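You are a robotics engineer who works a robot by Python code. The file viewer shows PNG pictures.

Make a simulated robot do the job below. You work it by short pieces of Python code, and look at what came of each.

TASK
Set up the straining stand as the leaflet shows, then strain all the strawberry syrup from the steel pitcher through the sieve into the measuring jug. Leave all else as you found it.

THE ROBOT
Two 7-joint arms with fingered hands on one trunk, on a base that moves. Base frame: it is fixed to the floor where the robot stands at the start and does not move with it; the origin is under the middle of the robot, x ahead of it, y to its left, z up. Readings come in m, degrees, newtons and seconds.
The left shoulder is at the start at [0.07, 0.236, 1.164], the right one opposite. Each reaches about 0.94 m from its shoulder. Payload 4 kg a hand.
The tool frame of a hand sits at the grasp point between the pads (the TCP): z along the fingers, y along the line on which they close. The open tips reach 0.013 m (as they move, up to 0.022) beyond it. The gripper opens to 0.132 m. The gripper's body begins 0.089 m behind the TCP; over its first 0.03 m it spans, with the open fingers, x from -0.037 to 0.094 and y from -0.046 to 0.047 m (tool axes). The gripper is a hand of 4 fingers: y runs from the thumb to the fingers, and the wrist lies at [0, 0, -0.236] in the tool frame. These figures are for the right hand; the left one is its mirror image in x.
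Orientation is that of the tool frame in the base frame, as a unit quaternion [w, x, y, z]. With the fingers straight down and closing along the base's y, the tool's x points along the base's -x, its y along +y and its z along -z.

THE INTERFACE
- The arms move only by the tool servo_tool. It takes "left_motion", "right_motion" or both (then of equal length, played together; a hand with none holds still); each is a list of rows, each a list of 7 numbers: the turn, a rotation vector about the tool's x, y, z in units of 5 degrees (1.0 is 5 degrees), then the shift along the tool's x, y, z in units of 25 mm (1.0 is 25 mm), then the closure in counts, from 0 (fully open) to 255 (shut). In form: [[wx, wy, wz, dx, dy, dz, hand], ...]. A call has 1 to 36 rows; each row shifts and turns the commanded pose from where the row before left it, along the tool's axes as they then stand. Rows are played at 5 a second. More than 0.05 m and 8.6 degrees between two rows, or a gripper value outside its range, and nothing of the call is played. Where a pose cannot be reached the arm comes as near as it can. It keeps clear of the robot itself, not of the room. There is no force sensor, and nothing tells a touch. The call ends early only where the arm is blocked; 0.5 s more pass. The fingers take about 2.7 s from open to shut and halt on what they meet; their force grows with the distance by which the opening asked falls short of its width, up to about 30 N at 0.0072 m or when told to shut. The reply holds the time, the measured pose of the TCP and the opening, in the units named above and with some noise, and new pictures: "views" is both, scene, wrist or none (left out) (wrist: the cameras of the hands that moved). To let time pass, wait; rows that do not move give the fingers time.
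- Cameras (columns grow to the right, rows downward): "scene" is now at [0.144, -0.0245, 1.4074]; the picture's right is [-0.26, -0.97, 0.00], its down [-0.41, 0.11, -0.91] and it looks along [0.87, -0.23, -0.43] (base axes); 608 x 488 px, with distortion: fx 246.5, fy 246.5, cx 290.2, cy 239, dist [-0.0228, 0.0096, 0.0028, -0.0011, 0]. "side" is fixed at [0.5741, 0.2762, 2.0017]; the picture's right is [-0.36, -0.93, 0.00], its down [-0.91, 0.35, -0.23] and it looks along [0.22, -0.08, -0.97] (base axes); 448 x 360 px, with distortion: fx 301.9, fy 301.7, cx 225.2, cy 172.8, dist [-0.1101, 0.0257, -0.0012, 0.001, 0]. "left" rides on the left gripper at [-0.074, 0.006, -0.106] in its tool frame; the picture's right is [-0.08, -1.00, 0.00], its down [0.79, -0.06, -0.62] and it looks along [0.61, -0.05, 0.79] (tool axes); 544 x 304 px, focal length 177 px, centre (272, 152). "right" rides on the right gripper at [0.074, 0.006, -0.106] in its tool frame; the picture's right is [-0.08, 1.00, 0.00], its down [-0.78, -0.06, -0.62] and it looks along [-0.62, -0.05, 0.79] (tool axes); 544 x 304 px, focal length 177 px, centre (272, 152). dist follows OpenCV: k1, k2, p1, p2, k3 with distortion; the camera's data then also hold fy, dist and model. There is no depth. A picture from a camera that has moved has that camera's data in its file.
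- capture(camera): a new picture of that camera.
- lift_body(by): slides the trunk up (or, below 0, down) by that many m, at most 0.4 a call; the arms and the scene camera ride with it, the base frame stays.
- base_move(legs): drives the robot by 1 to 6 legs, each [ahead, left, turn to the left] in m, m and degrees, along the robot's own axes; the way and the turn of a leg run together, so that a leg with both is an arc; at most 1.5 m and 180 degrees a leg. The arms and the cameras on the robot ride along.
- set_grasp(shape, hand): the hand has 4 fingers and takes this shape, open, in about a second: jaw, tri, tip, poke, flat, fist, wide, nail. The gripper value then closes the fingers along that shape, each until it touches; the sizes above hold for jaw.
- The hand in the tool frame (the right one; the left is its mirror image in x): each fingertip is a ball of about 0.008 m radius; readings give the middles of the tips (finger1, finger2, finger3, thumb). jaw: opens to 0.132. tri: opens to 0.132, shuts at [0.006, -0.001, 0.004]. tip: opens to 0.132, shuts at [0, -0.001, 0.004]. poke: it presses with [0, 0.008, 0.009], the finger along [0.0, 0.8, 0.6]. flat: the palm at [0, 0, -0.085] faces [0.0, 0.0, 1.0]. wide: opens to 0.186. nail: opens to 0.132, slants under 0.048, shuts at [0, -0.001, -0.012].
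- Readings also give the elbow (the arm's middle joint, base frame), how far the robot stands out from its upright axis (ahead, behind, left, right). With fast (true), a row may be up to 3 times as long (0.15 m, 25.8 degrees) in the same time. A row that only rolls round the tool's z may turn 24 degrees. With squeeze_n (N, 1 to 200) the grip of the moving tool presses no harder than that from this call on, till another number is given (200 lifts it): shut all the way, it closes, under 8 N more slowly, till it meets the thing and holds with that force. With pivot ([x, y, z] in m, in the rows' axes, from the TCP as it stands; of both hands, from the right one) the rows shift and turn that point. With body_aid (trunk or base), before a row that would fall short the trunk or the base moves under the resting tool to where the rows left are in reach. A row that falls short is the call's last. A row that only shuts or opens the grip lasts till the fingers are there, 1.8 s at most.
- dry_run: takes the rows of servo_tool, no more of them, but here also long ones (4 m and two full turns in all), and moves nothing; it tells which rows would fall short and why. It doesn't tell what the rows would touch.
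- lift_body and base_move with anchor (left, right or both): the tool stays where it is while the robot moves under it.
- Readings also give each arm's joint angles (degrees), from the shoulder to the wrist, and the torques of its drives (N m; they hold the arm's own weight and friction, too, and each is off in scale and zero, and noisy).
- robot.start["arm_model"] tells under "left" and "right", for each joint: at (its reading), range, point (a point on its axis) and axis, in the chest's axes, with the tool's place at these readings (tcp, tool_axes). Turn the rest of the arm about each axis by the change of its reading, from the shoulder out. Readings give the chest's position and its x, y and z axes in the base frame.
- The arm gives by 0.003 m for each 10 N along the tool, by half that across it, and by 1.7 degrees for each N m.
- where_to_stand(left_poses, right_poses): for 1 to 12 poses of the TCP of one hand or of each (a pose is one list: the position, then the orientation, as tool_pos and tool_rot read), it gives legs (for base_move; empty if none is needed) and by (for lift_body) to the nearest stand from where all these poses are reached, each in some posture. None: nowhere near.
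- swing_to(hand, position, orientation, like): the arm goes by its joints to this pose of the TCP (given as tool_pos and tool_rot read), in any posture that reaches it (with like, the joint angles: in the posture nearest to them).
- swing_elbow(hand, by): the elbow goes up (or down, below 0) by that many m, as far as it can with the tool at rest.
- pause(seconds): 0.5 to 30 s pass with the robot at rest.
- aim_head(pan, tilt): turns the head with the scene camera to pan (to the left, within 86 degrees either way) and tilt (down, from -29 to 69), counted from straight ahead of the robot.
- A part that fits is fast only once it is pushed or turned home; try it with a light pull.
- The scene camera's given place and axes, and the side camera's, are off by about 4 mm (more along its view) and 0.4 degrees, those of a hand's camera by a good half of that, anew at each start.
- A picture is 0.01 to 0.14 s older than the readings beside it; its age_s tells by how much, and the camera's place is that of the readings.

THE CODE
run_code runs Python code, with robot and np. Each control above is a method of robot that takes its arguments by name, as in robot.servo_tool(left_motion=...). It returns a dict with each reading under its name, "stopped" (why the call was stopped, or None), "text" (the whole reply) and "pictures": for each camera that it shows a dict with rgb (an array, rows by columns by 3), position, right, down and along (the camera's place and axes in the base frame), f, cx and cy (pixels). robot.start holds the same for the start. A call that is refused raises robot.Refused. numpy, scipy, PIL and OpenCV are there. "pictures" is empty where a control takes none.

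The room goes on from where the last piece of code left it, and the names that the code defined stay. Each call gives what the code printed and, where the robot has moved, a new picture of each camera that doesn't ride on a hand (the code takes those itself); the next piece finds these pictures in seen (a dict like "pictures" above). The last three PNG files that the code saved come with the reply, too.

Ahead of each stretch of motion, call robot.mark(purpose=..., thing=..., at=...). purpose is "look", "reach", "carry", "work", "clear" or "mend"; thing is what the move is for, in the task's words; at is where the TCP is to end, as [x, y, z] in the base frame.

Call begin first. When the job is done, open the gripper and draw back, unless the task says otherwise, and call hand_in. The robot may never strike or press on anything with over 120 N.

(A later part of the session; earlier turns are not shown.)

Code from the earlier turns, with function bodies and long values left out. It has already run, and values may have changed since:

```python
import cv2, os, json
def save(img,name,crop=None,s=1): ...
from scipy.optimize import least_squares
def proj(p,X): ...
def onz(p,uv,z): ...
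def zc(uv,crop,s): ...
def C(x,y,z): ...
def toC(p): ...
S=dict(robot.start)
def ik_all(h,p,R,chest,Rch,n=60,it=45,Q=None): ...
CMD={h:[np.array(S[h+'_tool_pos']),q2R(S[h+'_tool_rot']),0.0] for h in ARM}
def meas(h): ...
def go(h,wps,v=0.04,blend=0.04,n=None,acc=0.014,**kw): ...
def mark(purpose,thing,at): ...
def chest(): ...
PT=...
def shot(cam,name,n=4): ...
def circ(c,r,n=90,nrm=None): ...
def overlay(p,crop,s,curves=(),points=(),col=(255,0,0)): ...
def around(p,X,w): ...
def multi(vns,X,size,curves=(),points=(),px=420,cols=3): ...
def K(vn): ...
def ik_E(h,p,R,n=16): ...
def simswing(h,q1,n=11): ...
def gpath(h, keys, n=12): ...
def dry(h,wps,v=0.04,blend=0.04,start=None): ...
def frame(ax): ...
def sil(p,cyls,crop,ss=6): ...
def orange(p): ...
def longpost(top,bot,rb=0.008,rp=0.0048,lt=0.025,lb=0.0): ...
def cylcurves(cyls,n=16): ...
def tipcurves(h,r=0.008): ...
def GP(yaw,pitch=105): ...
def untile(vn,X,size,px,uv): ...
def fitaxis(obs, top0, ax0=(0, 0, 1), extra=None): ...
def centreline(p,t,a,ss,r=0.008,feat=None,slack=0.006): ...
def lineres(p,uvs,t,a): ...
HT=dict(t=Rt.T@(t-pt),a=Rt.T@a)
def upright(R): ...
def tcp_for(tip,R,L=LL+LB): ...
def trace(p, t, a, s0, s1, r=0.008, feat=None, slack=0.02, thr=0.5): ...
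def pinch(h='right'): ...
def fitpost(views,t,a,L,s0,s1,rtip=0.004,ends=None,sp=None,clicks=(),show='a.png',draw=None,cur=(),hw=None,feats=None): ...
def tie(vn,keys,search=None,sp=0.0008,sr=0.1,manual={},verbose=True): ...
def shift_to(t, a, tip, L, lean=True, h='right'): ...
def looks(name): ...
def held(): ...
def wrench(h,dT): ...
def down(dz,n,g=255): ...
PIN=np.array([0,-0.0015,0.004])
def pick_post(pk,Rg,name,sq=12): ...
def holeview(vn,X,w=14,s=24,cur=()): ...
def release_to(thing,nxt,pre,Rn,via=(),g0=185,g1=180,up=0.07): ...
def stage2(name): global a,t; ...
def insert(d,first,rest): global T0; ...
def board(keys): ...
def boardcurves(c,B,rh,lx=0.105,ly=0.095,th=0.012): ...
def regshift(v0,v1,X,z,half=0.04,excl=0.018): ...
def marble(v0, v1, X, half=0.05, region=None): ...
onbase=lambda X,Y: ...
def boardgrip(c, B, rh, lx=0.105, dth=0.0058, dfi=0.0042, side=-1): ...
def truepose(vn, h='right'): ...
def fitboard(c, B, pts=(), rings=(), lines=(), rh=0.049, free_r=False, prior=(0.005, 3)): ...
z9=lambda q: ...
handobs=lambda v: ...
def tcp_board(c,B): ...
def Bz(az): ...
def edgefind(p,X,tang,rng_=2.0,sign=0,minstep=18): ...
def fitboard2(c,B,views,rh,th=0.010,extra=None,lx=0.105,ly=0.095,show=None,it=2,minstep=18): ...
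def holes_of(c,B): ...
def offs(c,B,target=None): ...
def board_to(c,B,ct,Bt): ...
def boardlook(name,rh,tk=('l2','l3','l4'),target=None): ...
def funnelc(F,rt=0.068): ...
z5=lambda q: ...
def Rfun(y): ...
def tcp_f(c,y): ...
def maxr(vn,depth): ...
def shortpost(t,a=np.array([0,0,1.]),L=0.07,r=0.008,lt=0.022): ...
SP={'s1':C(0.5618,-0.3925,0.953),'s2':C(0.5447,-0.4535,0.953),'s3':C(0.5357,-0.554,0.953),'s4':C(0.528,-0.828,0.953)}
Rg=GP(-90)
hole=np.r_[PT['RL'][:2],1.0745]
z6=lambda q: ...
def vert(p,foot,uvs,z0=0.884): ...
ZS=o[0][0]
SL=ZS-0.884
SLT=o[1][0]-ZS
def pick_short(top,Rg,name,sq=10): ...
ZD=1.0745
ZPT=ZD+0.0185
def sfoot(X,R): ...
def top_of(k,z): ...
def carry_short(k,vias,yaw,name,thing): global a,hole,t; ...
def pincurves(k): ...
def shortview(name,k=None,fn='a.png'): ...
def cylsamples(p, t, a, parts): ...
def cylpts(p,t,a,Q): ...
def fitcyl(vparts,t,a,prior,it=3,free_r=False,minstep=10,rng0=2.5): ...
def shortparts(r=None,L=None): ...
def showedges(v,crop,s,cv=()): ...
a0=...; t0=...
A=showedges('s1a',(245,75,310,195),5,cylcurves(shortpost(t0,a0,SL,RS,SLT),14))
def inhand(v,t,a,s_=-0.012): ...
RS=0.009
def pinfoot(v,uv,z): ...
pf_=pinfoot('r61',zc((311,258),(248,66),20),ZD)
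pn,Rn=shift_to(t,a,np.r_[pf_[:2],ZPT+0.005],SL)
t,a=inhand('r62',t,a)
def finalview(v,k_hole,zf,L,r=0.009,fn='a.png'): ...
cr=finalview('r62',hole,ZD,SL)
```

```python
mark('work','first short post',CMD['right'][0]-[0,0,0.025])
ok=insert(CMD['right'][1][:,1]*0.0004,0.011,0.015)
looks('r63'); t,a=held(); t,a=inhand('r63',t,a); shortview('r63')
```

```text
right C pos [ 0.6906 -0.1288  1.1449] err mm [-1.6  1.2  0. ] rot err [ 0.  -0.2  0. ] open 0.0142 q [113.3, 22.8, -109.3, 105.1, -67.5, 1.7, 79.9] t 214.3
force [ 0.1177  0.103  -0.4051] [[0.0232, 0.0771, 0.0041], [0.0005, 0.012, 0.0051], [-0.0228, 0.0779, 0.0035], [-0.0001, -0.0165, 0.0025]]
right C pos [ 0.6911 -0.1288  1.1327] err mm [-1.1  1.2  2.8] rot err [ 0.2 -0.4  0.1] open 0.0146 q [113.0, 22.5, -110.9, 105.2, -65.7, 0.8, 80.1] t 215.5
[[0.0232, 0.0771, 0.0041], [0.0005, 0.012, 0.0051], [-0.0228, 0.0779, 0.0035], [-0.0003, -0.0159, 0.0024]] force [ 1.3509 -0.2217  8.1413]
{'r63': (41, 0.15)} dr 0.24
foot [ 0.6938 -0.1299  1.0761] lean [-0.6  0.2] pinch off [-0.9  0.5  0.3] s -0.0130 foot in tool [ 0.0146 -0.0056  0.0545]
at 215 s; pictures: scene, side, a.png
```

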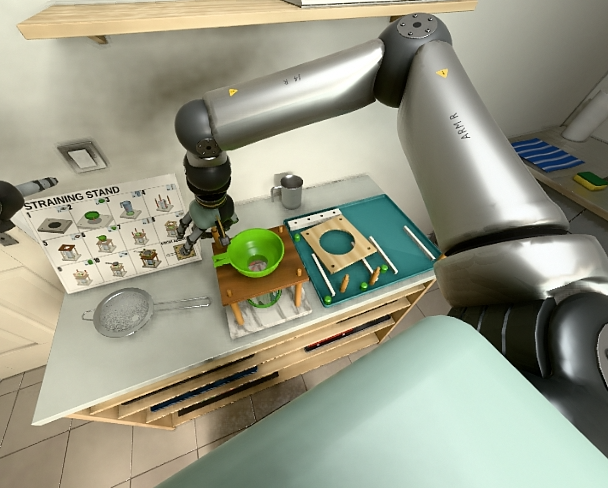

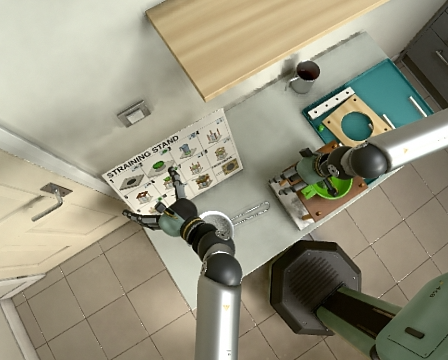

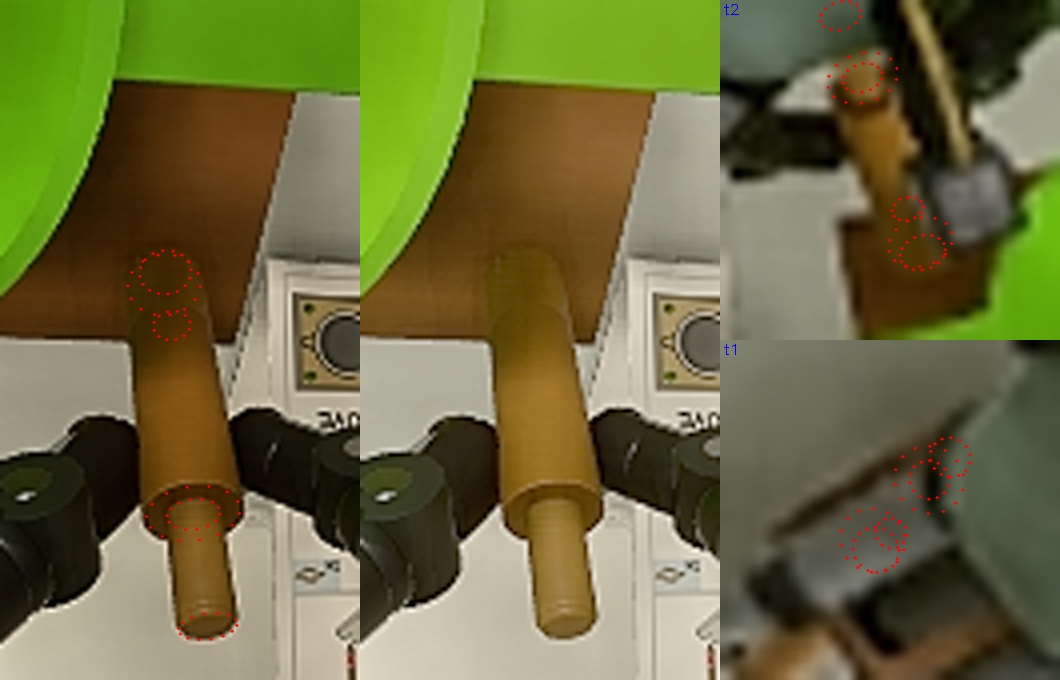

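```python
SP['s2']=C(0.544,-0.4537,ZS); SP['s3']=C(0.5357,-0.555,ZS); SP['s4']=C(0.528,-0.828,ZS)
def next_short(prev,nxt,key,name,yaw=-90,via=None):
    global Rg
    Rg=GP(yaw); pk=SP[key]-[0,0,0.012]; pre=pk-Rg@PIN+[0,0,0.06]
    via=via or [(C(*toC(pre)[:2],0)*0.75+np.r_[CMD['right'][0][:2],0]*0.25+[0,0,1.2],GP(yaw-10),180)]
    release_to(prev,nxt,pre,Rg,via=via+[(pre+[0,0,0.06],Rg,180)],g1=178,up=0.055)
    shot('right',name,4)
    t0,a0=fitcyl({name:shortparts()},SP[key],np.array([0,0,1.]),lambda t,a:np.r_[a[:2]/0.002,(t[2]-ZS)/0.0005],rng0=4.5,it=4); print(toC(t0),'was',toC(SP[key]))
    save(showedges(name,(190,20,350,140),5,cylcurves(shortpost(t0,a0,SL,RS,SLT),14)),'a.png'); SP[key]=t0
next_short('first short post','second short post','s2','r64')
```

```text
open 0.0352 [[0.0236, 0.0963, -0.0055], [-0.0005, 0.0253, 0.0064], [-0.0234, 0.1018, -0.0115], [-0.0003, -0.0283, 0.0038]] t 217.2
22 rows: every row is in reach
right C pos [ 0.5422 -0.4548  1.0011] err mm [-0.5 -0.1 -0.7] rot err [ 0.2 -0.3 -0.1] open 0.0382 q [109.5, 82.0, -126.8, 120.2, -64.7, 6.3, -46.0] t 222.6
{'r64': (44, 0.15)} dr 0.07
[ 0.5435 -0.4541  0.95  ] was [ 0.544  -0.4537  0.9499]
at 223 s; pictures: scene, side, a.png
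```

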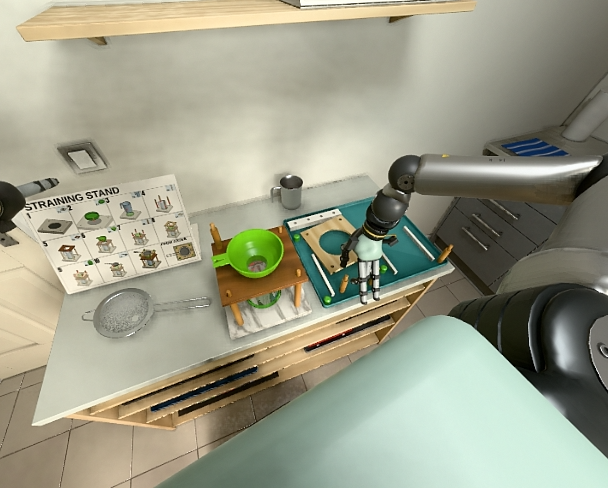

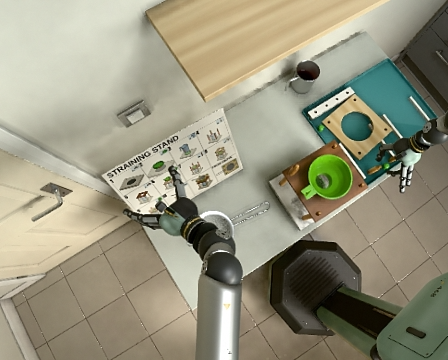

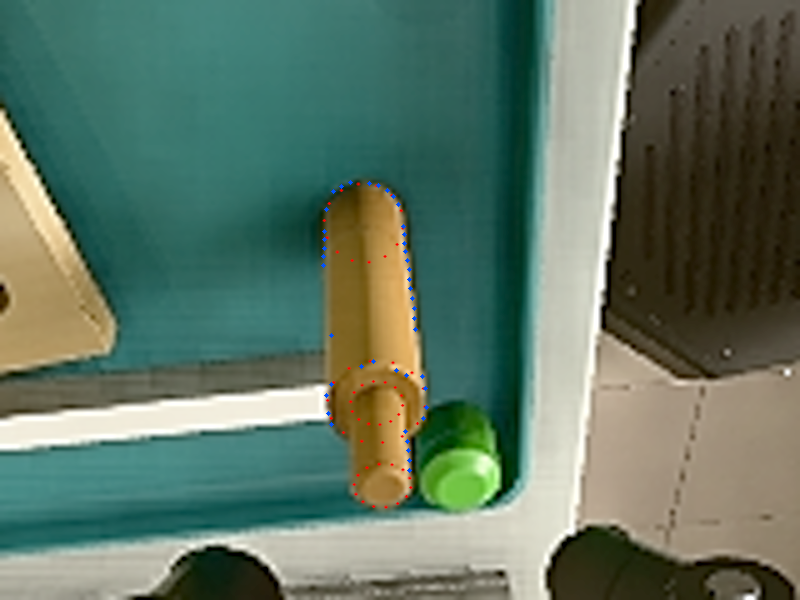

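```python
tg=pick_short(SP['s2'],Rg,'s2')
if abs(S['right_opening']-0.016)<0.005:
    carry_short('FL',[((0.555,-0.41,1.135),-90),((0.545,-0.22,1.14),-95)],-100,'r65','second short post')
    t,a=inhand('r65',t,a)
    cr=around(K('r65'),hole,15); print(cr)
    save(np.hstack([showedges('r65',(245,65,310,185),5,cylcurves(shortpost(t,a,SL,RS,SLT),14)),np.clip(255*(overlay(K('r65'),cr,20,pincurves('FL'))/255.)**0.7,0,255).astype(np.uint8)]),'b.png')
```

```text
right C pos [ 0.542  -0.4541  0.9411] err mm [-0.2  1.1 -0.9] rot err [ 0.2 -0.3 -0.1] open 0.0299 q [99.3, 78.5, -127.5, 115.4, -55.1, 3.0, -49.1] t 224.3
open 0.0139 [[0.0236, 0.0912, -0.0032], [-0.0008, 0.014, 0.0049], [-0.0225, 0.0954, -0.0062], [-0.0002, -0.0169, 0.0031]] t 225.8
19 rows: every row is in reach
right C pos [ 0.5366 -0.126   1.1657] err mm [-3.5  1.6 -1.1] rot err [ 0.  -0.3  0.2] open 0.0139 q [119.3, 31.5, -107.1, 126.1, -58.6, 15.6, 25.6] t 231.3
[[0.0234, 0.0779, 0.0037], [-0.0008, 0.014, 0.0049], [-0.0235, 0.078, 0.0021], [-0.0005, -0.0156, 0.003]]
{'r65': (48, 0.12)} dr 0.07
foot [ 0.539  -0.1241  1.108 ] lean [-2.4  0.4] pinch off [-0.5  0.9  0.2] s -0.0119 foot in tool [ 0.0128 -0.0046  0.0561]
(246, 61, 276, 91)
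at 231 s; pictures: scene, side, a.png, b.png
```

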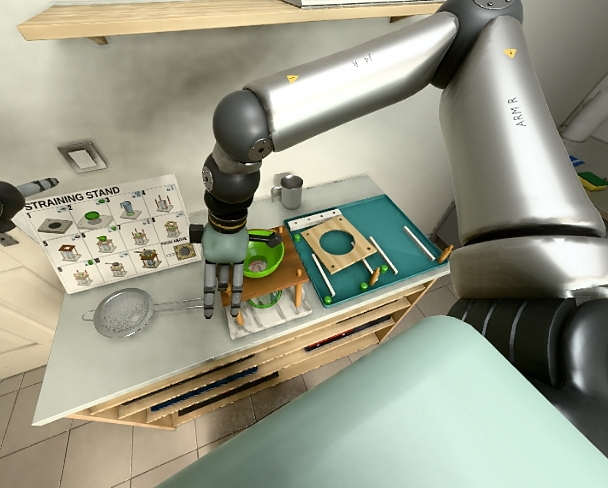

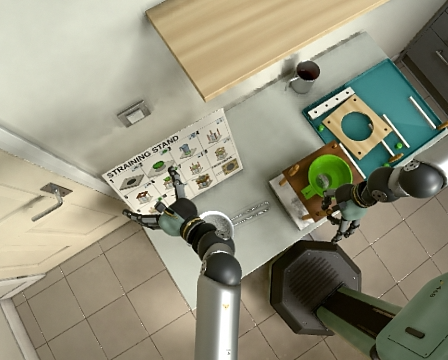

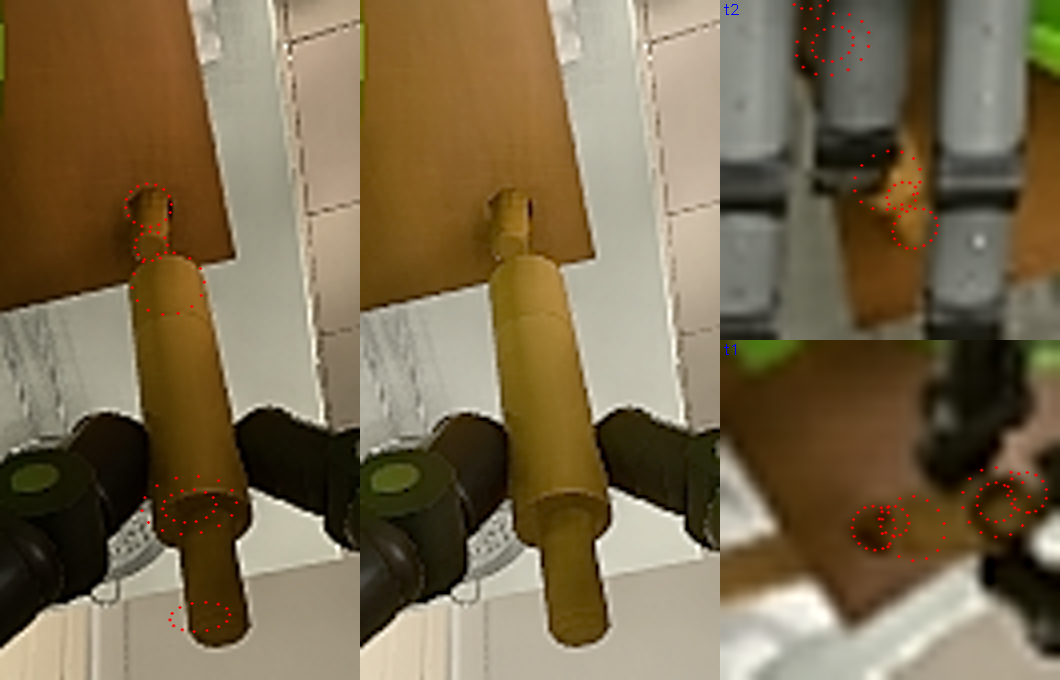

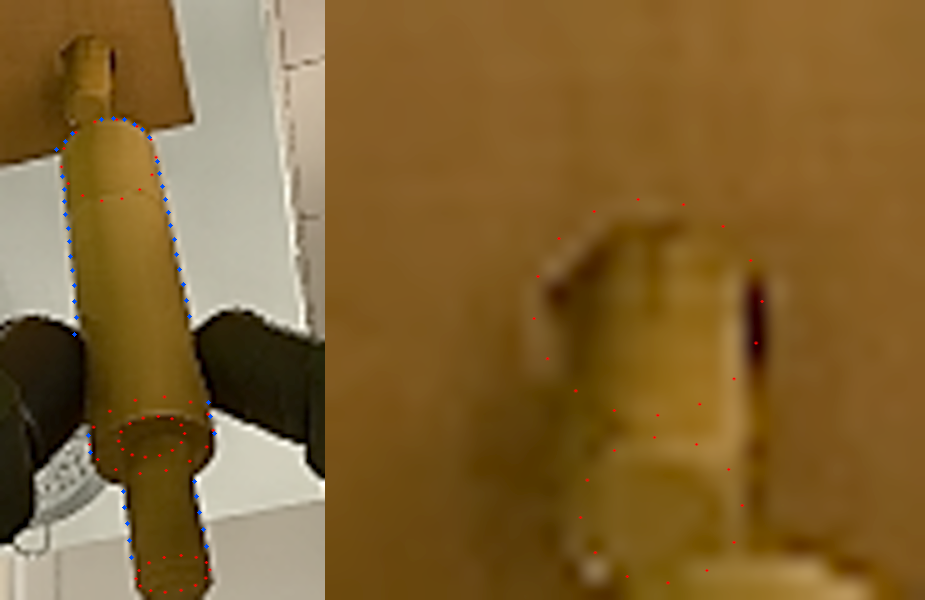

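```python
def inhand(v,t,a,s_=-0.012,ss=0.002,shoulder=None,L=None,parts=None,sx=0.0015):
    pc_=pinch(); pt,Rt=meas('right'); L=L or SL
    def pr(t_,a_): d=pc_-t_; o=Rt.T@(t_+a_*(d@a_)-pc_); return np.r_[(o[0]+0.0008)/sx,(d@a_-s_)/ss]
    if shoulder is not None:
        ft=t-a*L; u=proj(K(v),ft)[0]; t,a=fitaxis([(K(v),np.array(shoulder),0,1),(K(v),u,-L,1)],t,a,lambda t,a:pr(t,a)*0.3)
    t,a=fitcyl({v:parts or shortparts()},t,a,pr); d=pc_-t
    print('foot',toC(t-a*L),'lean',np.round(np.degrees(toC(a)[:2]),1),'pinch off',np.round(Rt.T@(t+a*(d@a)-pc_)*1000,1),'s %.4f'%(d@a),'foot in tool',Rt.T@(t-a*L-pt)); HT.update(t=Rt.T@(t-pt),a=Rt.T@a); return t,a
t,a=inhand('r65',t,a,shoulder=zc((564-360,520),(225,25),4))
save(np.hstack([showedges('r65',(245,65,310,195),5,cylcurves(shortpost(t,a,SL,RS,SLT),14))]+[overlay(K(v),(245,65,310,195),5) for v in('s1b','s2a','s2b')]),'b.png')
```

```text
res [-0.   -0.02 -0.   -0.   -0.12 -0.2 ]
{'r65': (54, 0.14)} dr 0.03
foot [ 0.5386 -0.1256  1.11  ] lean [-2.   2.8] pinch off [-1.2  0.9  0.5] s -0.0139 foot in tool [ 0.0138 -0.0045  0.0538]
at 231 s; pictures: b.png
```

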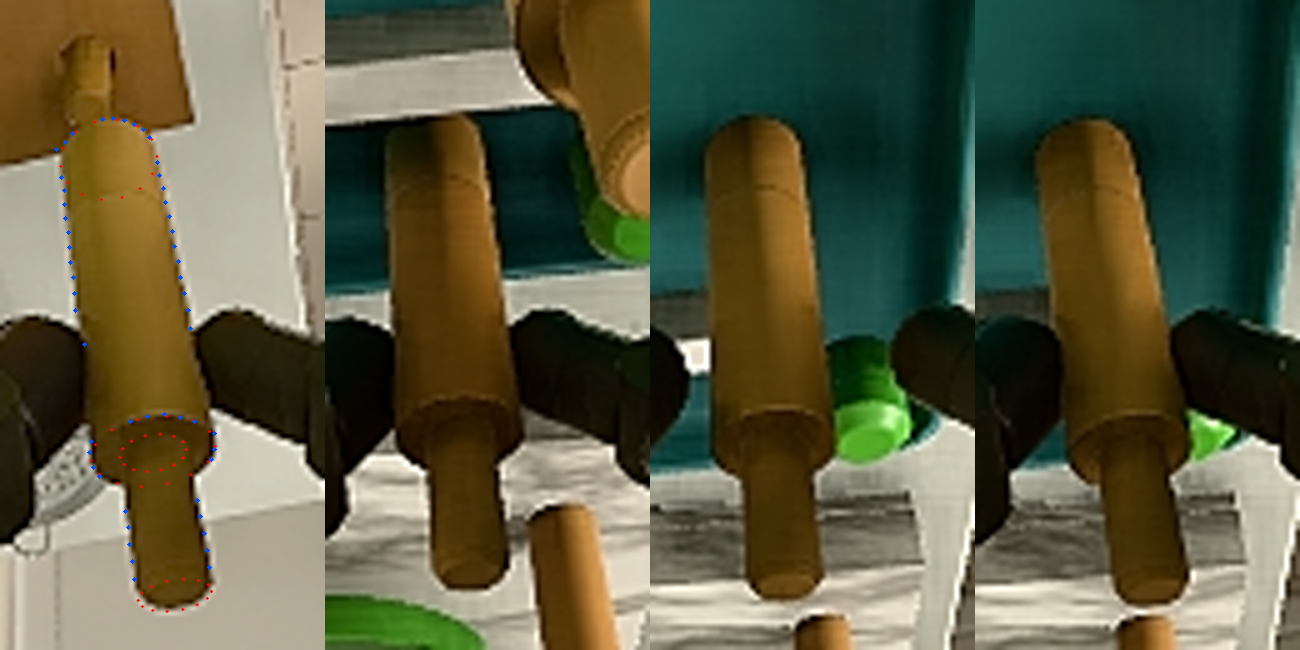

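```python
def inhand(v,t,a,drop,s_=-0.0125,ss=0.003,shoulder=None,L=None,parts=None,sx=0.0015,sd=0.0006):
    # drop: how far the foot stood under the TCP when it was picked
    pc_=pinch(); pt,Rt=meas('right'); L=L or SL; dn=Rg.T@[0,0,-1.]
    def pr(t_,a_): d=pc_-t_; o=Rt.T@(t_+a_*(d@a_)-pc_); return np.r_[(o[0]+0.0008)/sx,(d@a_-s_)/ss,((Rt.T@(t_-a_*L-pt))@dn-drop)/sd]
    if shoulder is not None:
        ft=t-a*L; u=proj(K(v),ft)[0]; t,a=fitaxis([(K(v),np.array(shoulder),0,1),(K(v),u,-L,1)],t,a,lambda t,a:pr(t,a)*0.3)
    t,a=fitcyl({v:parts or shortparts()},t,a,pr,rng0=3.5,it=4); d=pc_-t
    print('foot',toC(t-a*L),'lean',np.round(np.degrees(toC(a)[:2]),1),'pinch off',np.round(Rt.T@(t+a*(d@a)-pc_)*1000,1),'s %.4f'%(d@a),'foot in tool',Rt.T@(t-a*L-pt)); HT.update(t=Rt.T@(t-pt),a=Rt.T@a); return t,a
DROP=0.9411-0.884-0.0008
t,a=inhand('r65',t,a,DROP)
pf_=pinfoot('r65',zc((330,312),(246,61),20),ZD); pt_=pinfoot('r65',zc((328,507),(246,61),20),ZPT); print('pin foot',toC(pf_),'top',toC(pt_),'model',toC(hole))
def short2(name,P):
    global t,a,cr
    pn,Rn=shift_to(t,a,np.r_[P[:2],ZPT+0.005],SL)
    go('right',[(pn,Rn)],v=0.01,acc=0.005)
    looks(name); t,a=held(); t,a=inhand(name,t,a,DROP)
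    cr=finalview(name,hole,ZD,SL); print(cr)
short2('r66',(pf_+pt_)/2)
```

```text
{'r65': (54, 0.15)} dr 0.05
foot [ 0.5387 -0.1254  1.1096] lean [-2.  3.] pinch off [-1.6  0.9  0.6] s -0.0135 foot in tool [ 0.0136 -0.0045  0.0542]
pin foot [ 0.5412 -0.1265  1.0745] top [ 0.5418 -0.1271  1.093 ] model [ 0.5415 -0.1267  1.0745]
right C pos [ 0.5427 -0.1319  1.1522] err mm [-2.1  0.1 -2.7] rot err [ 0.1 -0.4  0.1] open 0.0139 q [116.6, 34.9, -108.2, 125.6, -56.2, 14.9, 21.9] t 232.5
{'r66': (51, 0.1)} dr 0.10
foot [ 0.5429 -0.1278  1.0965] lean [-0.3  0.9] pinch off [-2.8  1.3  1.1] s -0.0138 foot in tool [ 0.0132 -0.0043  0.0541]
(245, 71, 285, 111)
at 233 s; pictures: scene, side, a.png
```

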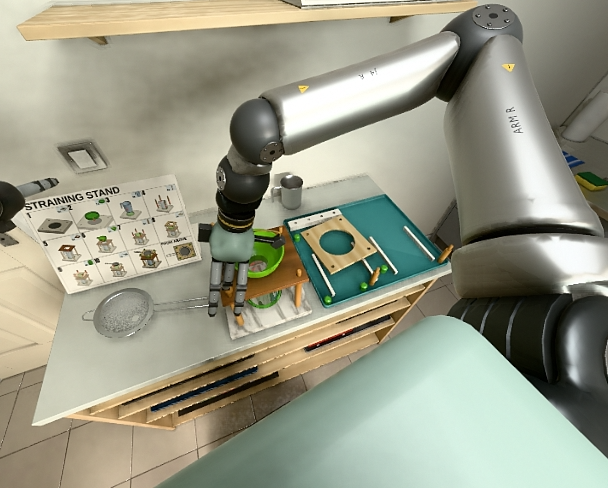

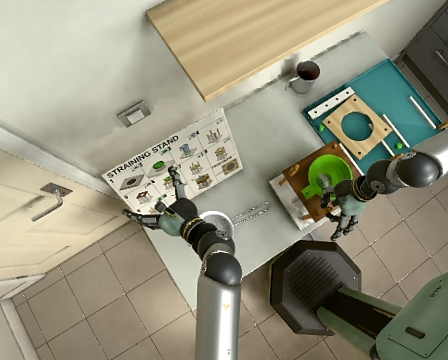

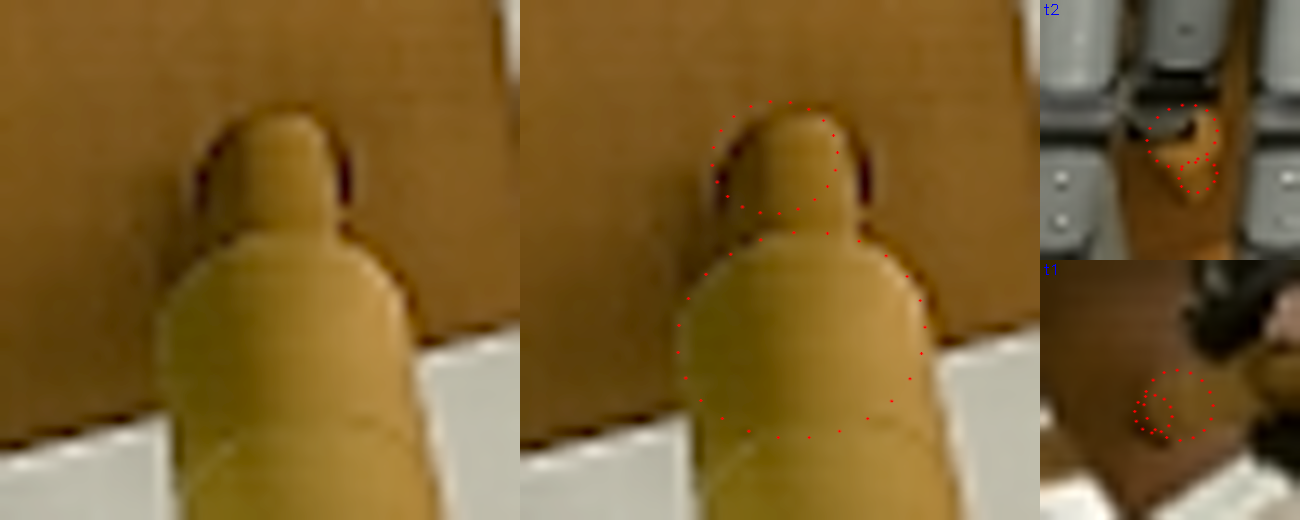

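```python
def trim(v,uv13,zf,L):
    P=onz(K(v),zc(uv13,cr,13),zf); d=P-(t-a*L); d[2]=0; print('trim',toC(d)*1000); return d
mark('work','second short post',CMD['right'][0]-[0,0,0.025])
ok=insert(trim('r66',(274,170),ZD,SL),0.010,0.015)
looks('r67'); t,a=held(); shortview('r67')
```

```text
trim [-1.197   1.4351  0.    ]
right C pos [ 0.5415 -0.1293  1.1423] err mm [-2.2  1.2 -2.6] rot err [-0.1 -0.4  0.1] open 0.0139 q [115.5, 34.5, -108.7, 125.5, -55.9, 13.5, 21.8] t 234.1
force [ 0.0498  0.1562 -0.0946] [[0.0234, 0.0779, 0.0037], [-0.0008, 0.014, 0.0049], [-0.0235, 0.078, 0.0021], [-0.0005, -0.0156, 0.003]]
right C pos [ 0.542  -0.1306  1.131 ] err mm [-1.6 -0.1  1.1] rot err [ 0.1 -0.4  0.2] open 0.0132 q [113.9, 34.4, -109.4, 125.3, -55.2, 11.6, 20.9] t 235.3
[[0.0234, 0.0779, 0.0037], [-0.0004, 0.0144, 0.0049], [-0.0235, 0.078, 0.0021], [-0.0005, -0.0156, 0.003]] force [1.2011 1.2034 4.758 ]
at 235 s; pictures: scene, side, a.png
```

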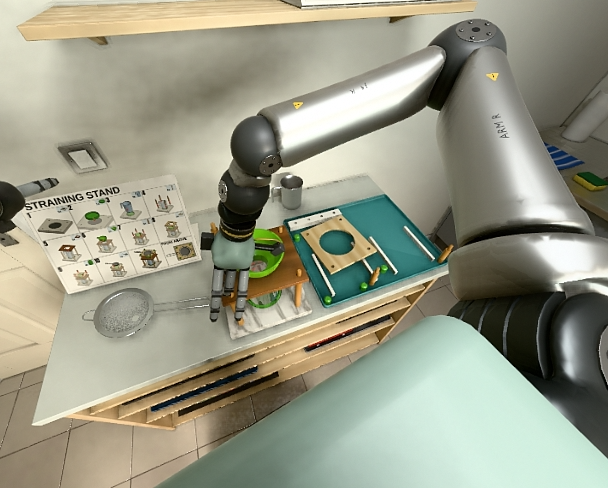

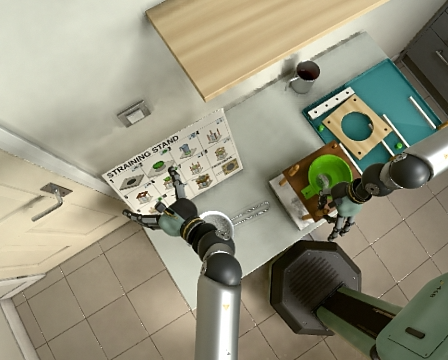

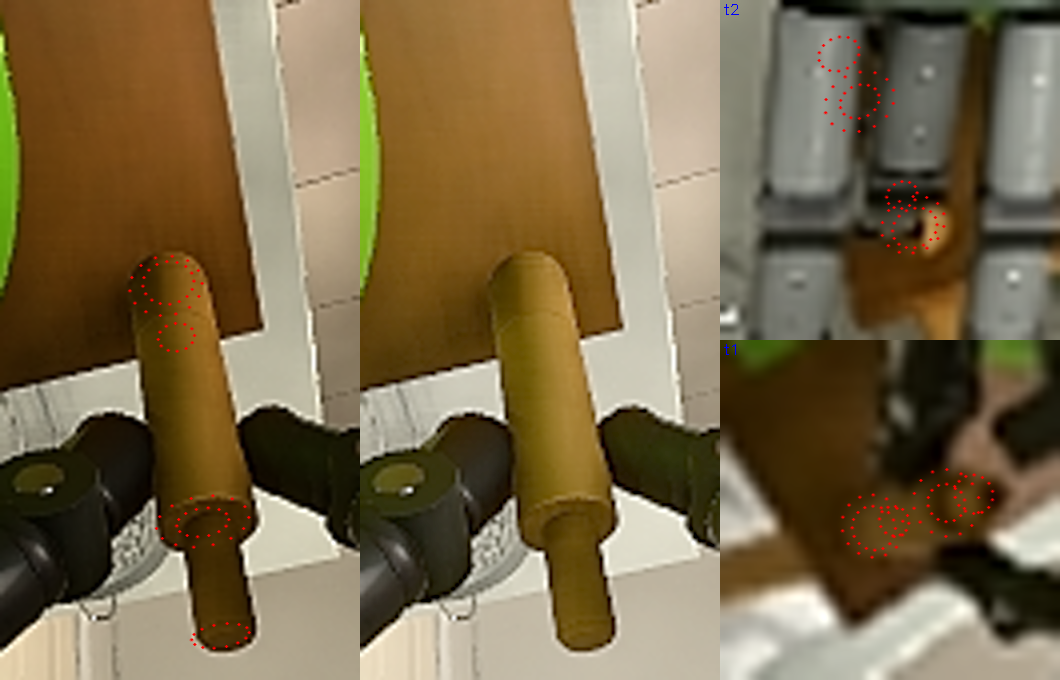

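```python
next_short('second short post','third short post','s3','r68',via=[(C(0.545,-0.47,1.19),GP(-95),180)])
```

```text
open 0.0358 [[0.0237, 0.1016, -0.0116], [-0.0003, 0.0259, 0.0047], [-0.0227, 0.1002, -0.0107], [-0.0008, -0.028, 0.0027]] t 237.0
20 rows: right hand would fall short: row 12, 13, 14, 15, 16 (row 12: joint 3, 5 at its end (1 is at the shoulder); short by 0.008 m and 0.0 degrees; another posture of the arm reaches the last pose; with body_aid the robot looks for a place from which the rows are in reach)
Traceback (most recent call last):
  File "code101", line 1, in <module>
    next_short('second short post','third short post','s3','r68',via=[(C(0.545,-0.47,1.19),GP(-95),180)])
    ~~~~~~~~~~^^^^^^^^^^^^^^^^^^^^^^^^^^^^^^^^^^^^^^^^^^^^^^^^^^^^^^^^^^^^^^^^^^^^^^^^^^^^^^^^^^^^^^^^^^^
  File "code96", line 9, in next_short
    t0,a0=fitcyl({name:shortparts()},SP[key],np.array([0,0,1.]),lambda t,a:np.r_[a[:2]/0.002,(t[2]-ZS)/0.0005],rng0=4.5,it=4); print(toC(t0),'was',toC(SP[key]))
          ~~~~~~^^^^^^^^^^^^^^^^^^^^^^^^^^^^^^^^^^^^^^^^^^^^^^^^^^^^^^^^^^^^^^^^^^^^^^^^^^^^^^^^^^^^^^^^^^^^^^^^^^^^^^^^^^^^^
  File "code93", line 31, in fitcyl
    s=least_squares(f,np.r_[t,0,0,dr],x_scale=[0.001]*3+[0.01]*2+[0.0003]); t,a=un(s.x); dr=s.x[5]
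  File "code93", line 29, in f
    rr=np.concatenate(list(res.values())); rr=np.sign(rr)*np.sqrt(np.log1p(rr**2))*0.6
ValueError: need at least one array to concatenate
at 237 s; pictures: scene, side
```

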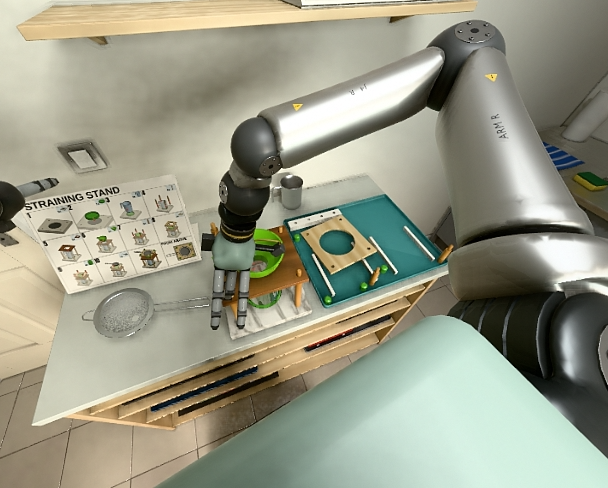

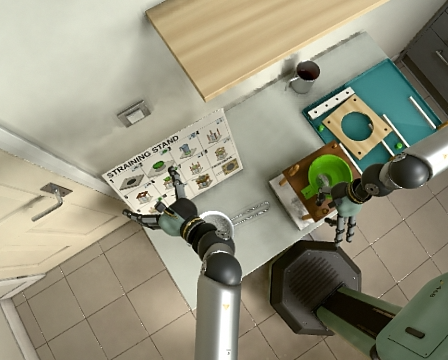

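```python
import inspect
print(S.keys())
print(toC(CMD['right'][0]),CMD['right'][2])
```

```text
dict_keys(['stopped', 'text', 'time', 'left_tool_pos', 'left_tool_rot', 'left_opening', 'left_shape', 'left_fingertips', 'left_joint angles', 'left_joint torques', 'left_elbow', 'right_tool_pos', 'right_tool_rot', 'right_opening', 'right_shape', 'right_fingertips', 'right_joint angles', 'right_joint torques', 'right_elbow', 'trunk travel left (down, up)', 'robot x, y, heading', 'stands out', 'chest position', 'chest axes', 'head pan, tilt', 'pictures', 'arm_model', "left joints allow a turn about the tool's z of", "right joints allow a turn about the tool's z of", 'right hand out of reach, approached as far as the arm can'])
[ 0.5436 -0.1305  1.1299] 185
at 237 s; pictures: none, as the robot has not moved
```

```python
pc,Rc,_=CMD['right']
print(toC(PIN) if 0 else PIN)
for yaw in (-70,-80,-90,-100,-115,-130):
    Rg_=GP(yaw); pk=SP['s3']-[0,0,0.012]; pre=pk-Rg_@PIN+[0,0,0.06]
    for via in ([(C(0.56,-0.37,1.21),GP((yaw-100)/2),180),(pre+[0,0,0.05],Rg_,180)],[(C(0.60,-0.40,1.21),GP((yaw-100)/2),180),(pre+C(0.03,0,0.05),Rg_,180)]):
        w=[(pc+[0,0,0.075],Rc,185)]+via+[(pre,Rg_,178),(pre-[0,0,0.06],Rg_,190)]
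        print(yaw,dry('right',w,blend=0.035))
    print(ik_E('right',pre,Rg_))
```

```text
[ 0.     -0.0015  0.004 ]
21 rows: every row is in reach
-70 True
21 rows: every row is in reach
-70 True
(6, array([ 85,  87, -99, 106, -78,  11, -84]), array([ 0.31, -0.71,  1.37]))
21 rows: right hand would fall short: row 15 (row 15: joint 3, 5 at its end (1 is at the shoulder); short by 0.03 m and 1.0 degrees; another posture of the arm reaches the last pose; with body_aid the robot looks for a place from which the rows are in reach)
-80 False
21 rows: every row is in reach
-80 True
(8, array([ 78,  89, -92, 107, -76,  11, -75]), array([ 0.3 , -0.71,  1.37]))
21 rows: right hand would fall short: row 14, 15, 16 (row 14: joint 3, 5 at its end (1 is at the shoulder); short by 0.012 m and 0.0 degrees; another posture of the arm reaches the last pose; with body_aid the robot looks for a place from which the rows are in reach)
-90 False
21 rows: every row is in reach
-90 True
None
21 rows: right hand would fall short: row 14, 15, 16 (row 14: joint 3, 5 at its end (1 is at the shoulder); short by 0.03 m and 0.0 degrees; another posture of the arm reaches the last pose; with body_aid the robot looks for a place from which the rows are in reach)
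-100 False
21 rows: every row is in reach
-100 True
(18, array([ 45,  95, -63, 112, -66,  11, -55]), array([ 0.28, -0.72,  1.39]))
21 rows: right hand would fall short: row 14, 15, 16 (row 14: joint 3, 5 at its end (1 is at the shoulder); short by 0.041 m and 1.0 degrees; another posture of the arm reaches the last pose; with body_aid the robot looks for a place from which the rows are in reach)
-115 False
21 rows: every row is in reach
-115 True
(24, array([ 49,  98, -68, 115, -60,   8, -39]), array([ 0.26, -0.72,  1.4 ]))
21 rows: right hand would fall short: row 13, 14, 15 (row 13: joint 5 at its end (1 is at the shoulder); short by 0.016 m and 1.0 degrees; another posture of the arm reaches the last pose; with body_aid the robot looks for a place from which the rows are in reach)
-130 False
21 rows: every row is in reach
-130 True
None
at 237 s; pictures: scene, side
```

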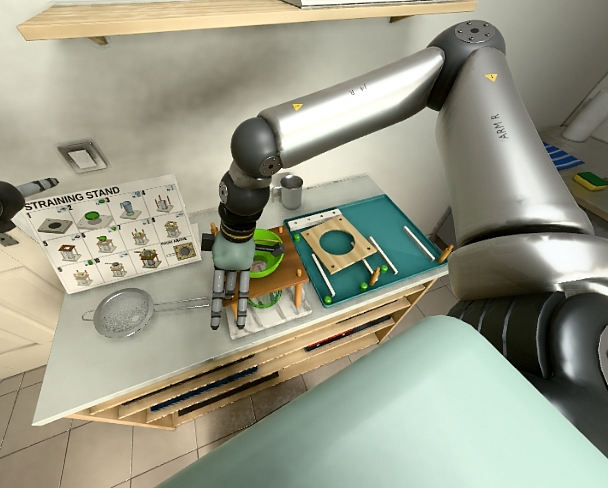

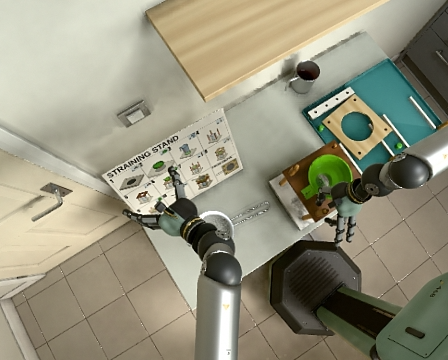

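```python
pc,Rc,_=CMD['right']
def seq(y3,y4):
    R3=GP(y3); p3=SP['s3']-[0,0,0.012]-R3@PIN; R4=GP(y4); p4=SP['s4']-[0,0,0.012]-R4@PIN
    rr=np.r_[PT['RR'][:2],1.132]; fr=np.r_[PT['FR'][:2],1.132]; u=np.array([0,0,1.])
    w=[(pc+u*0.075,Rc,185),(C(0.60,-0.40,1.21),GP((y3-100)/2),180),(p3+C(0.03,0,0.11),R3),(p3+u*0.06,R3),(p3,R3),(p3+u*0.11,R3),(C(0.62,-0.46,1.19),R3),(rr+u*0.065,GP(-70)),(rr,GP(-70)),(rr+u*0.075,GP(-70)),
       (C(0.62,-0.62,1.15),R4),(p4+u*0.11,R4),(p4,R4),(p4+u*0.11,R4),(C(0.60,-0.50,1.19),GP(-70)),(fr+u*0.065,GP(-70)),(fr,GP(-70))]
    return w
for y3,y4 in((-70,-70),(-75,-80),(-80,-90),(-80,-100),(-70,-90)):
    print(y3,y4); dry('right',seq(y3,y4),blend=0.03)
```

```text
-70 -70
36 rows: right hand would fall short: row 21, 22, 23, 24, 25, 26, 27, 28, 29, 30, 31, 32 (row 21: joint 3, 5 at its end (1 is at the shoulder); short by 0.054 m and 0.0 degrees; another posture of the arm reaches the last pose; with body_aid the robot looks for a place from which the rows are in reach)
-75 -80
36 rows: right hand would fall short: row 21, 22, 23, 24, 25, 26, 27, 28, 29, 30, 31, 32 (row 21: joint 3, 5 at its end (1 is at the shoulder); short by 0.048 m and 1.0 degrees; another posture of the arm reaches the last pose; with body_aid the robot looks for a place from which the rows are in reach)
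-80 -90
36 rows: right hand would fall short: row 11, 21, 22, 23, 24, 25, 26, 27, 28, 29, 30, 31, 32 (row 11: joint 3, 5 at its end (1 is at the shoulder); short by 0.005 m and 0.0 degrees; another posture of the arm reaches the last pose; with body_aid the robot looks for a place from which the rows are in reach)
-80 -100
36 rows: right hand would fall short: row 11, 21, 22, 23, 24, 25, 26, 27, 28, 29, 30, 31, 32 (row 11: joint 3, 5 at its end (1 is at the shoulder); short by 0.005 m and 0.0 degrees; another posture of the arm reaches the last pose; with body_aid the robot looks for a place from which the rows are in reach)
-70 -90
36 rows: right hand would fall short: row 21, 22, 23, 24, 25, 26, 27, 28, 29, 30, 31, 32 (row 21: joint 3, 5 at its end (1 is at the shoulder); short by 0.044 m and 2.0 degrees; another posture of the arm reaches the last pose; with body_aid the robot looks for a place from which the rows are in reach)
at 237 s; pictures: scene, side
```

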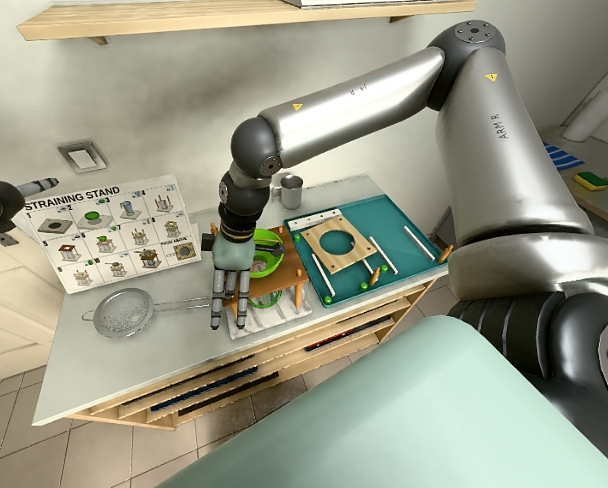

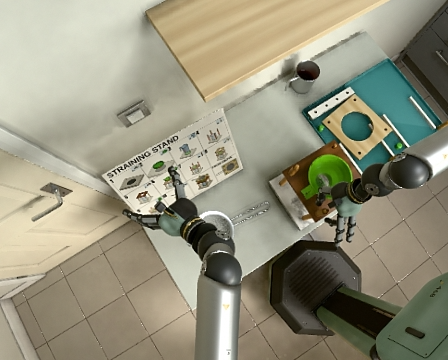

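```python
u=np.array([0,0,1.]); rr=np.r_[PT['RR'][:2],1.132]; fr=np.r_[PT['FR'][:2],1.132]
for y4 in (-40,-70,-100,-130,-160):
    R4=GP(y4); p4=SP['s4']-[0,0,0.012]-R4@PIN
    print(y4,[ (o[0],o[1].tolist()) for o in ik_all('right',p4,R4,*chest(),n=50)][:5])
    for vx in ((0.70,-0.55,1.12),(0.66,-0.75,1.08)):
        w=[(pc+u*0.075,Rc,185),(rr+u*0.075,GP(-70)),(C(0.69,-0.42,1.2),GP(-70)),(C(*vx),GP((y4-70)/2)),(p4+C(0.03,0,0.10),R4),(p4+u*0.06,R4),(p4,R4),(p4+u*0.11,R4)]
        dry('right',w,blend=0.03)
```

```text
-40 [(11, [90, 51, 136, 44, 62, 45, -52]), (11, [85, 67, -135, 37, -72, 40, -161]), (1, [19, 36, 50, 60, 1, -114, 77]), (1, [56, 48, 31, 6, 83, -81, 1])]
32 rows: right hand would fall short: row 21, 22, 23, 30, 31, 32 (row 21: joint 3, 5 at its end (1 is at the shoulder); short by 0.03 m and 1.0 degrees; another posture of the arm reaches the last pose; with body_aid the robot looks for a place from which the rows are in reach)
32 rows: right hand would fall short: row 19, 20, 21, 23, 24, 30, 31, 32 (row 19: joint 3, 5 at its end (1 is at the shoulder); short by 0.021 m and 1.0 degrees; another posture of the arm reaches the last pose; with body_aid the robot looks for a place from which the rows are in reach)
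-70 [(13, [80, 69, -130, 32, -71, 47, -137]), (4, [52, 50, 32, 8, 80, -92, 30]), (1, [94, 58, 146, 45, 56, 51, -32])]
32 rows: right hand would fall short: row 31, 32 (row 31: joint 3, 5 at its end (1 is at the shoulder); short by 0.014 m and 0.0 degrees; another posture of the arm reaches the last pose; with body_aid the robot looks for a place from which the rows are in reach)
32 rows: right hand would fall short: row 21, 30, 31, 32 (row 21: joint 3, 5 at its end (1 is at the shoulder); short by 0.037 m and 1.0 degrees; another posture of the arm reaches the last pose; with body_aid the robot looks for a place from which the rows are in reach)
-100 [(12, [72, 78, -107, 40, -72, 37, -109]), (10, [-56, 109, -15, 60, -17, 53, -64]), (4, [95, 60, 143, 47, 61, 43, -3])]
32 rows: right hand would fall short: row 31, 32 (row 31: joint 3, 5 at its end (1 is at the shoulder); short by 0.011 m and 0.0 degrees; another posture of the arm reaches the last pose; with body_aid the robot looks for a place from which the rows are in reach)
32 rows: right hand would fall short: row 31, 32 (row 31: joint 3, 5 at its end (1 is at the shoulder); short by 0.011 m and 0.0 degrees; another posture of the arm reaches the last pose; with body_aid the robot looks for a place from which the rows are in reach)
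-130 [(40, [-26, 99, -27, 66, -34, 41, -50]), (26, [33, 90, -67, 59, -58, 32, -68]), (14, [98, 57, 133, 56, 65, 27, 23]), (1, [18, 33, 60, 66, 34, -114, 130])]
32 rows: right hand would fall short: row 23 (row 23: joint 3, 5 at its end (1 is at the shoulder); short by 0.019 m and 2.0 degrees; another posture of the arm reaches the last pose; with body_aid the robot looks for a place from which the rows are in reach)
33 rows: every row is in reach
-160 [(48, [29, 99, -74, 75, -35, 27, -23]), (41, [-16, 106, -49, 78, -10, 32, -6]), (20, [100, 51, 127, 68, 63, 13, 46]), (12, [-40, 72, 37, 65, -72, 3, -50]), (3, [31, 27, 92, 71, -52, -112, -142])]
34 rows: every row is in reach
35 rows: every row is in reach
at 237 s; pictures: scene, side
```

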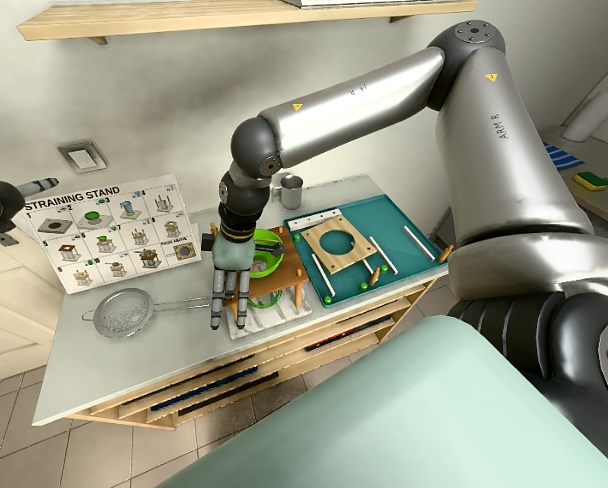

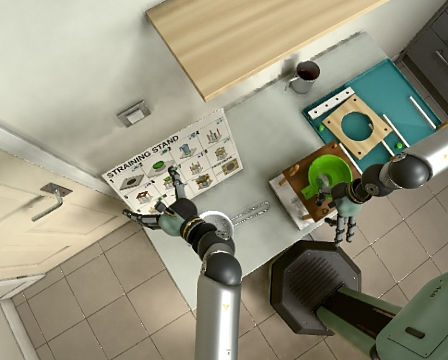

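```python
def pre_short(key,name):
    shot('right',name,4)
    t0,a0=fitcyl({name:shortparts()},SP[key],np.array([0,0,1.]),lambda t,a:np.r_[a[:2]/0.002,(t[2]-ZS)/0.0005],rng0=4.5,it=4); print(toC(t0),'was',toC(SP[key]))
    save(showedges(name,(190,20,350,140),5,cylcurves(shortpost(t0,a0,SL,RS,SLT),14)),'a.png'); return t0
pc,Rc,_=CMD['right']; Rg=GP(-72); pre=SP['s3']-[0,0,0.012]-Rg@PIN+[0,0,0.06]
w=[(pc+u*0.08,Rc,185),(C(0.60,-0.40,1.215),GP(-86),180),(pre+C(0.03,0,0.06),Rg,180),(pre,Rg,178)]
if dry('right',w+[(pre-u*0.06,Rg)],blend=0.035):
    mark('reach','third short post',pre); go('right',w,blend=0.035); t0=pre_short('s3','s3p')
```

```text
22 rows: every row is in reach
right C pos [ 0.534  -0.5554  1.0002] err mm [-0.8  1.  -1.6] rot err [-0.1  0.   0. ] open 0.0389 q [118.6, 87.2, -133.9, 107.3, -75.5, 11.8, -81.5] t 242.0
{'s3p': (49, 0.19)} dr 0.09
[ 0.5352 -0.5547  0.95  ] was [ 0.5357 -0.555   0.9499]
at 242 s; pictures: scene, side, a.png
```

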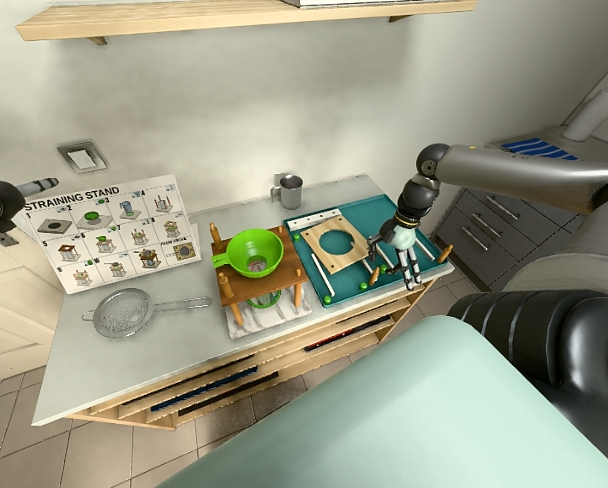

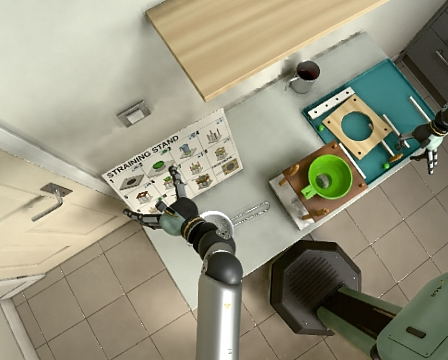

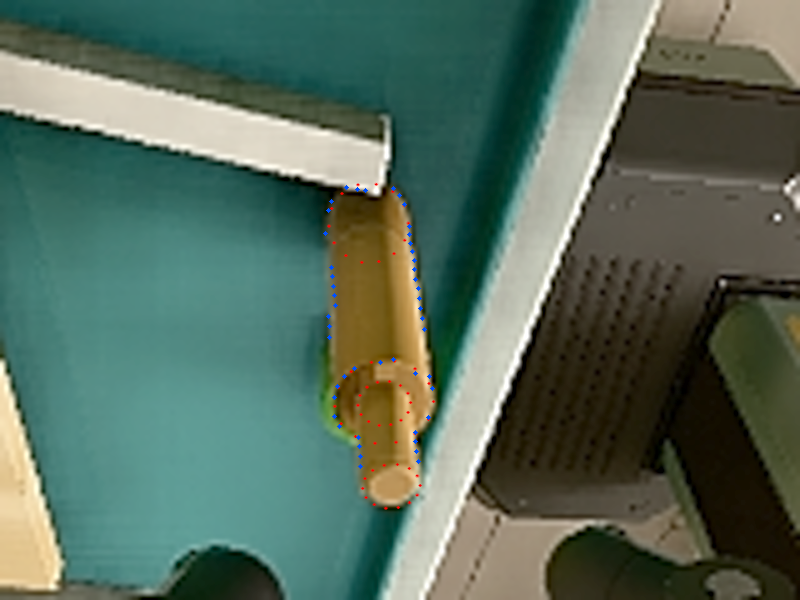

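```python
SP['s3']=t0
tg=pick_short(SP['s3'],Rg,'s3')
DROP=S['right_tool_pos'][2]-0.884-0.0008; print(DROP)
if 0.012<S['right_opening']<0.021:
    carry_short('RR',[((0.60,-0.47,1.125),-72),((0.66,-0.36,1.14),-70)],-70,'s3h','third short post')
```

```text
right C pos [ 0.5339 -0.5567  0.9403] err mm [-0.5 -0.6 -1.6] rot err [-0.1 -0.2  0.1] open 0.0298 q [109.8, 82.9, -137.6, 103.6, -62.8, 11.1, -82.0] t 245.9
open 0.0126 [[0.0229, 0.0935, -0.0049], [0.0003, 0.0142, 0.0045], [-0.0235, 0.0943, -0.0054], [0.0, -0.0154, 0.0037]] t 247.4
0.05509999999999995
17 rows: every row is in reach
right C pos [ 0.6866 -0.3001  1.1659] err mm [-0.6  1.  -0.9] rot err [-0.1 -0.1  0.1] open 0.0128 q [123.2, 40.4, -125.5, 95.2, -66.8, 36.5, -48.5] t 253.1
[[0.0233, 0.0779, 0.0032], [0.0003, 0.0142, 0.0045], [-0.0231, 0.0779, 0.0038], [-0.0001, -0.0153, 0.0031]]
at 253 s; pictures: scene, side, b.png, a.png
```

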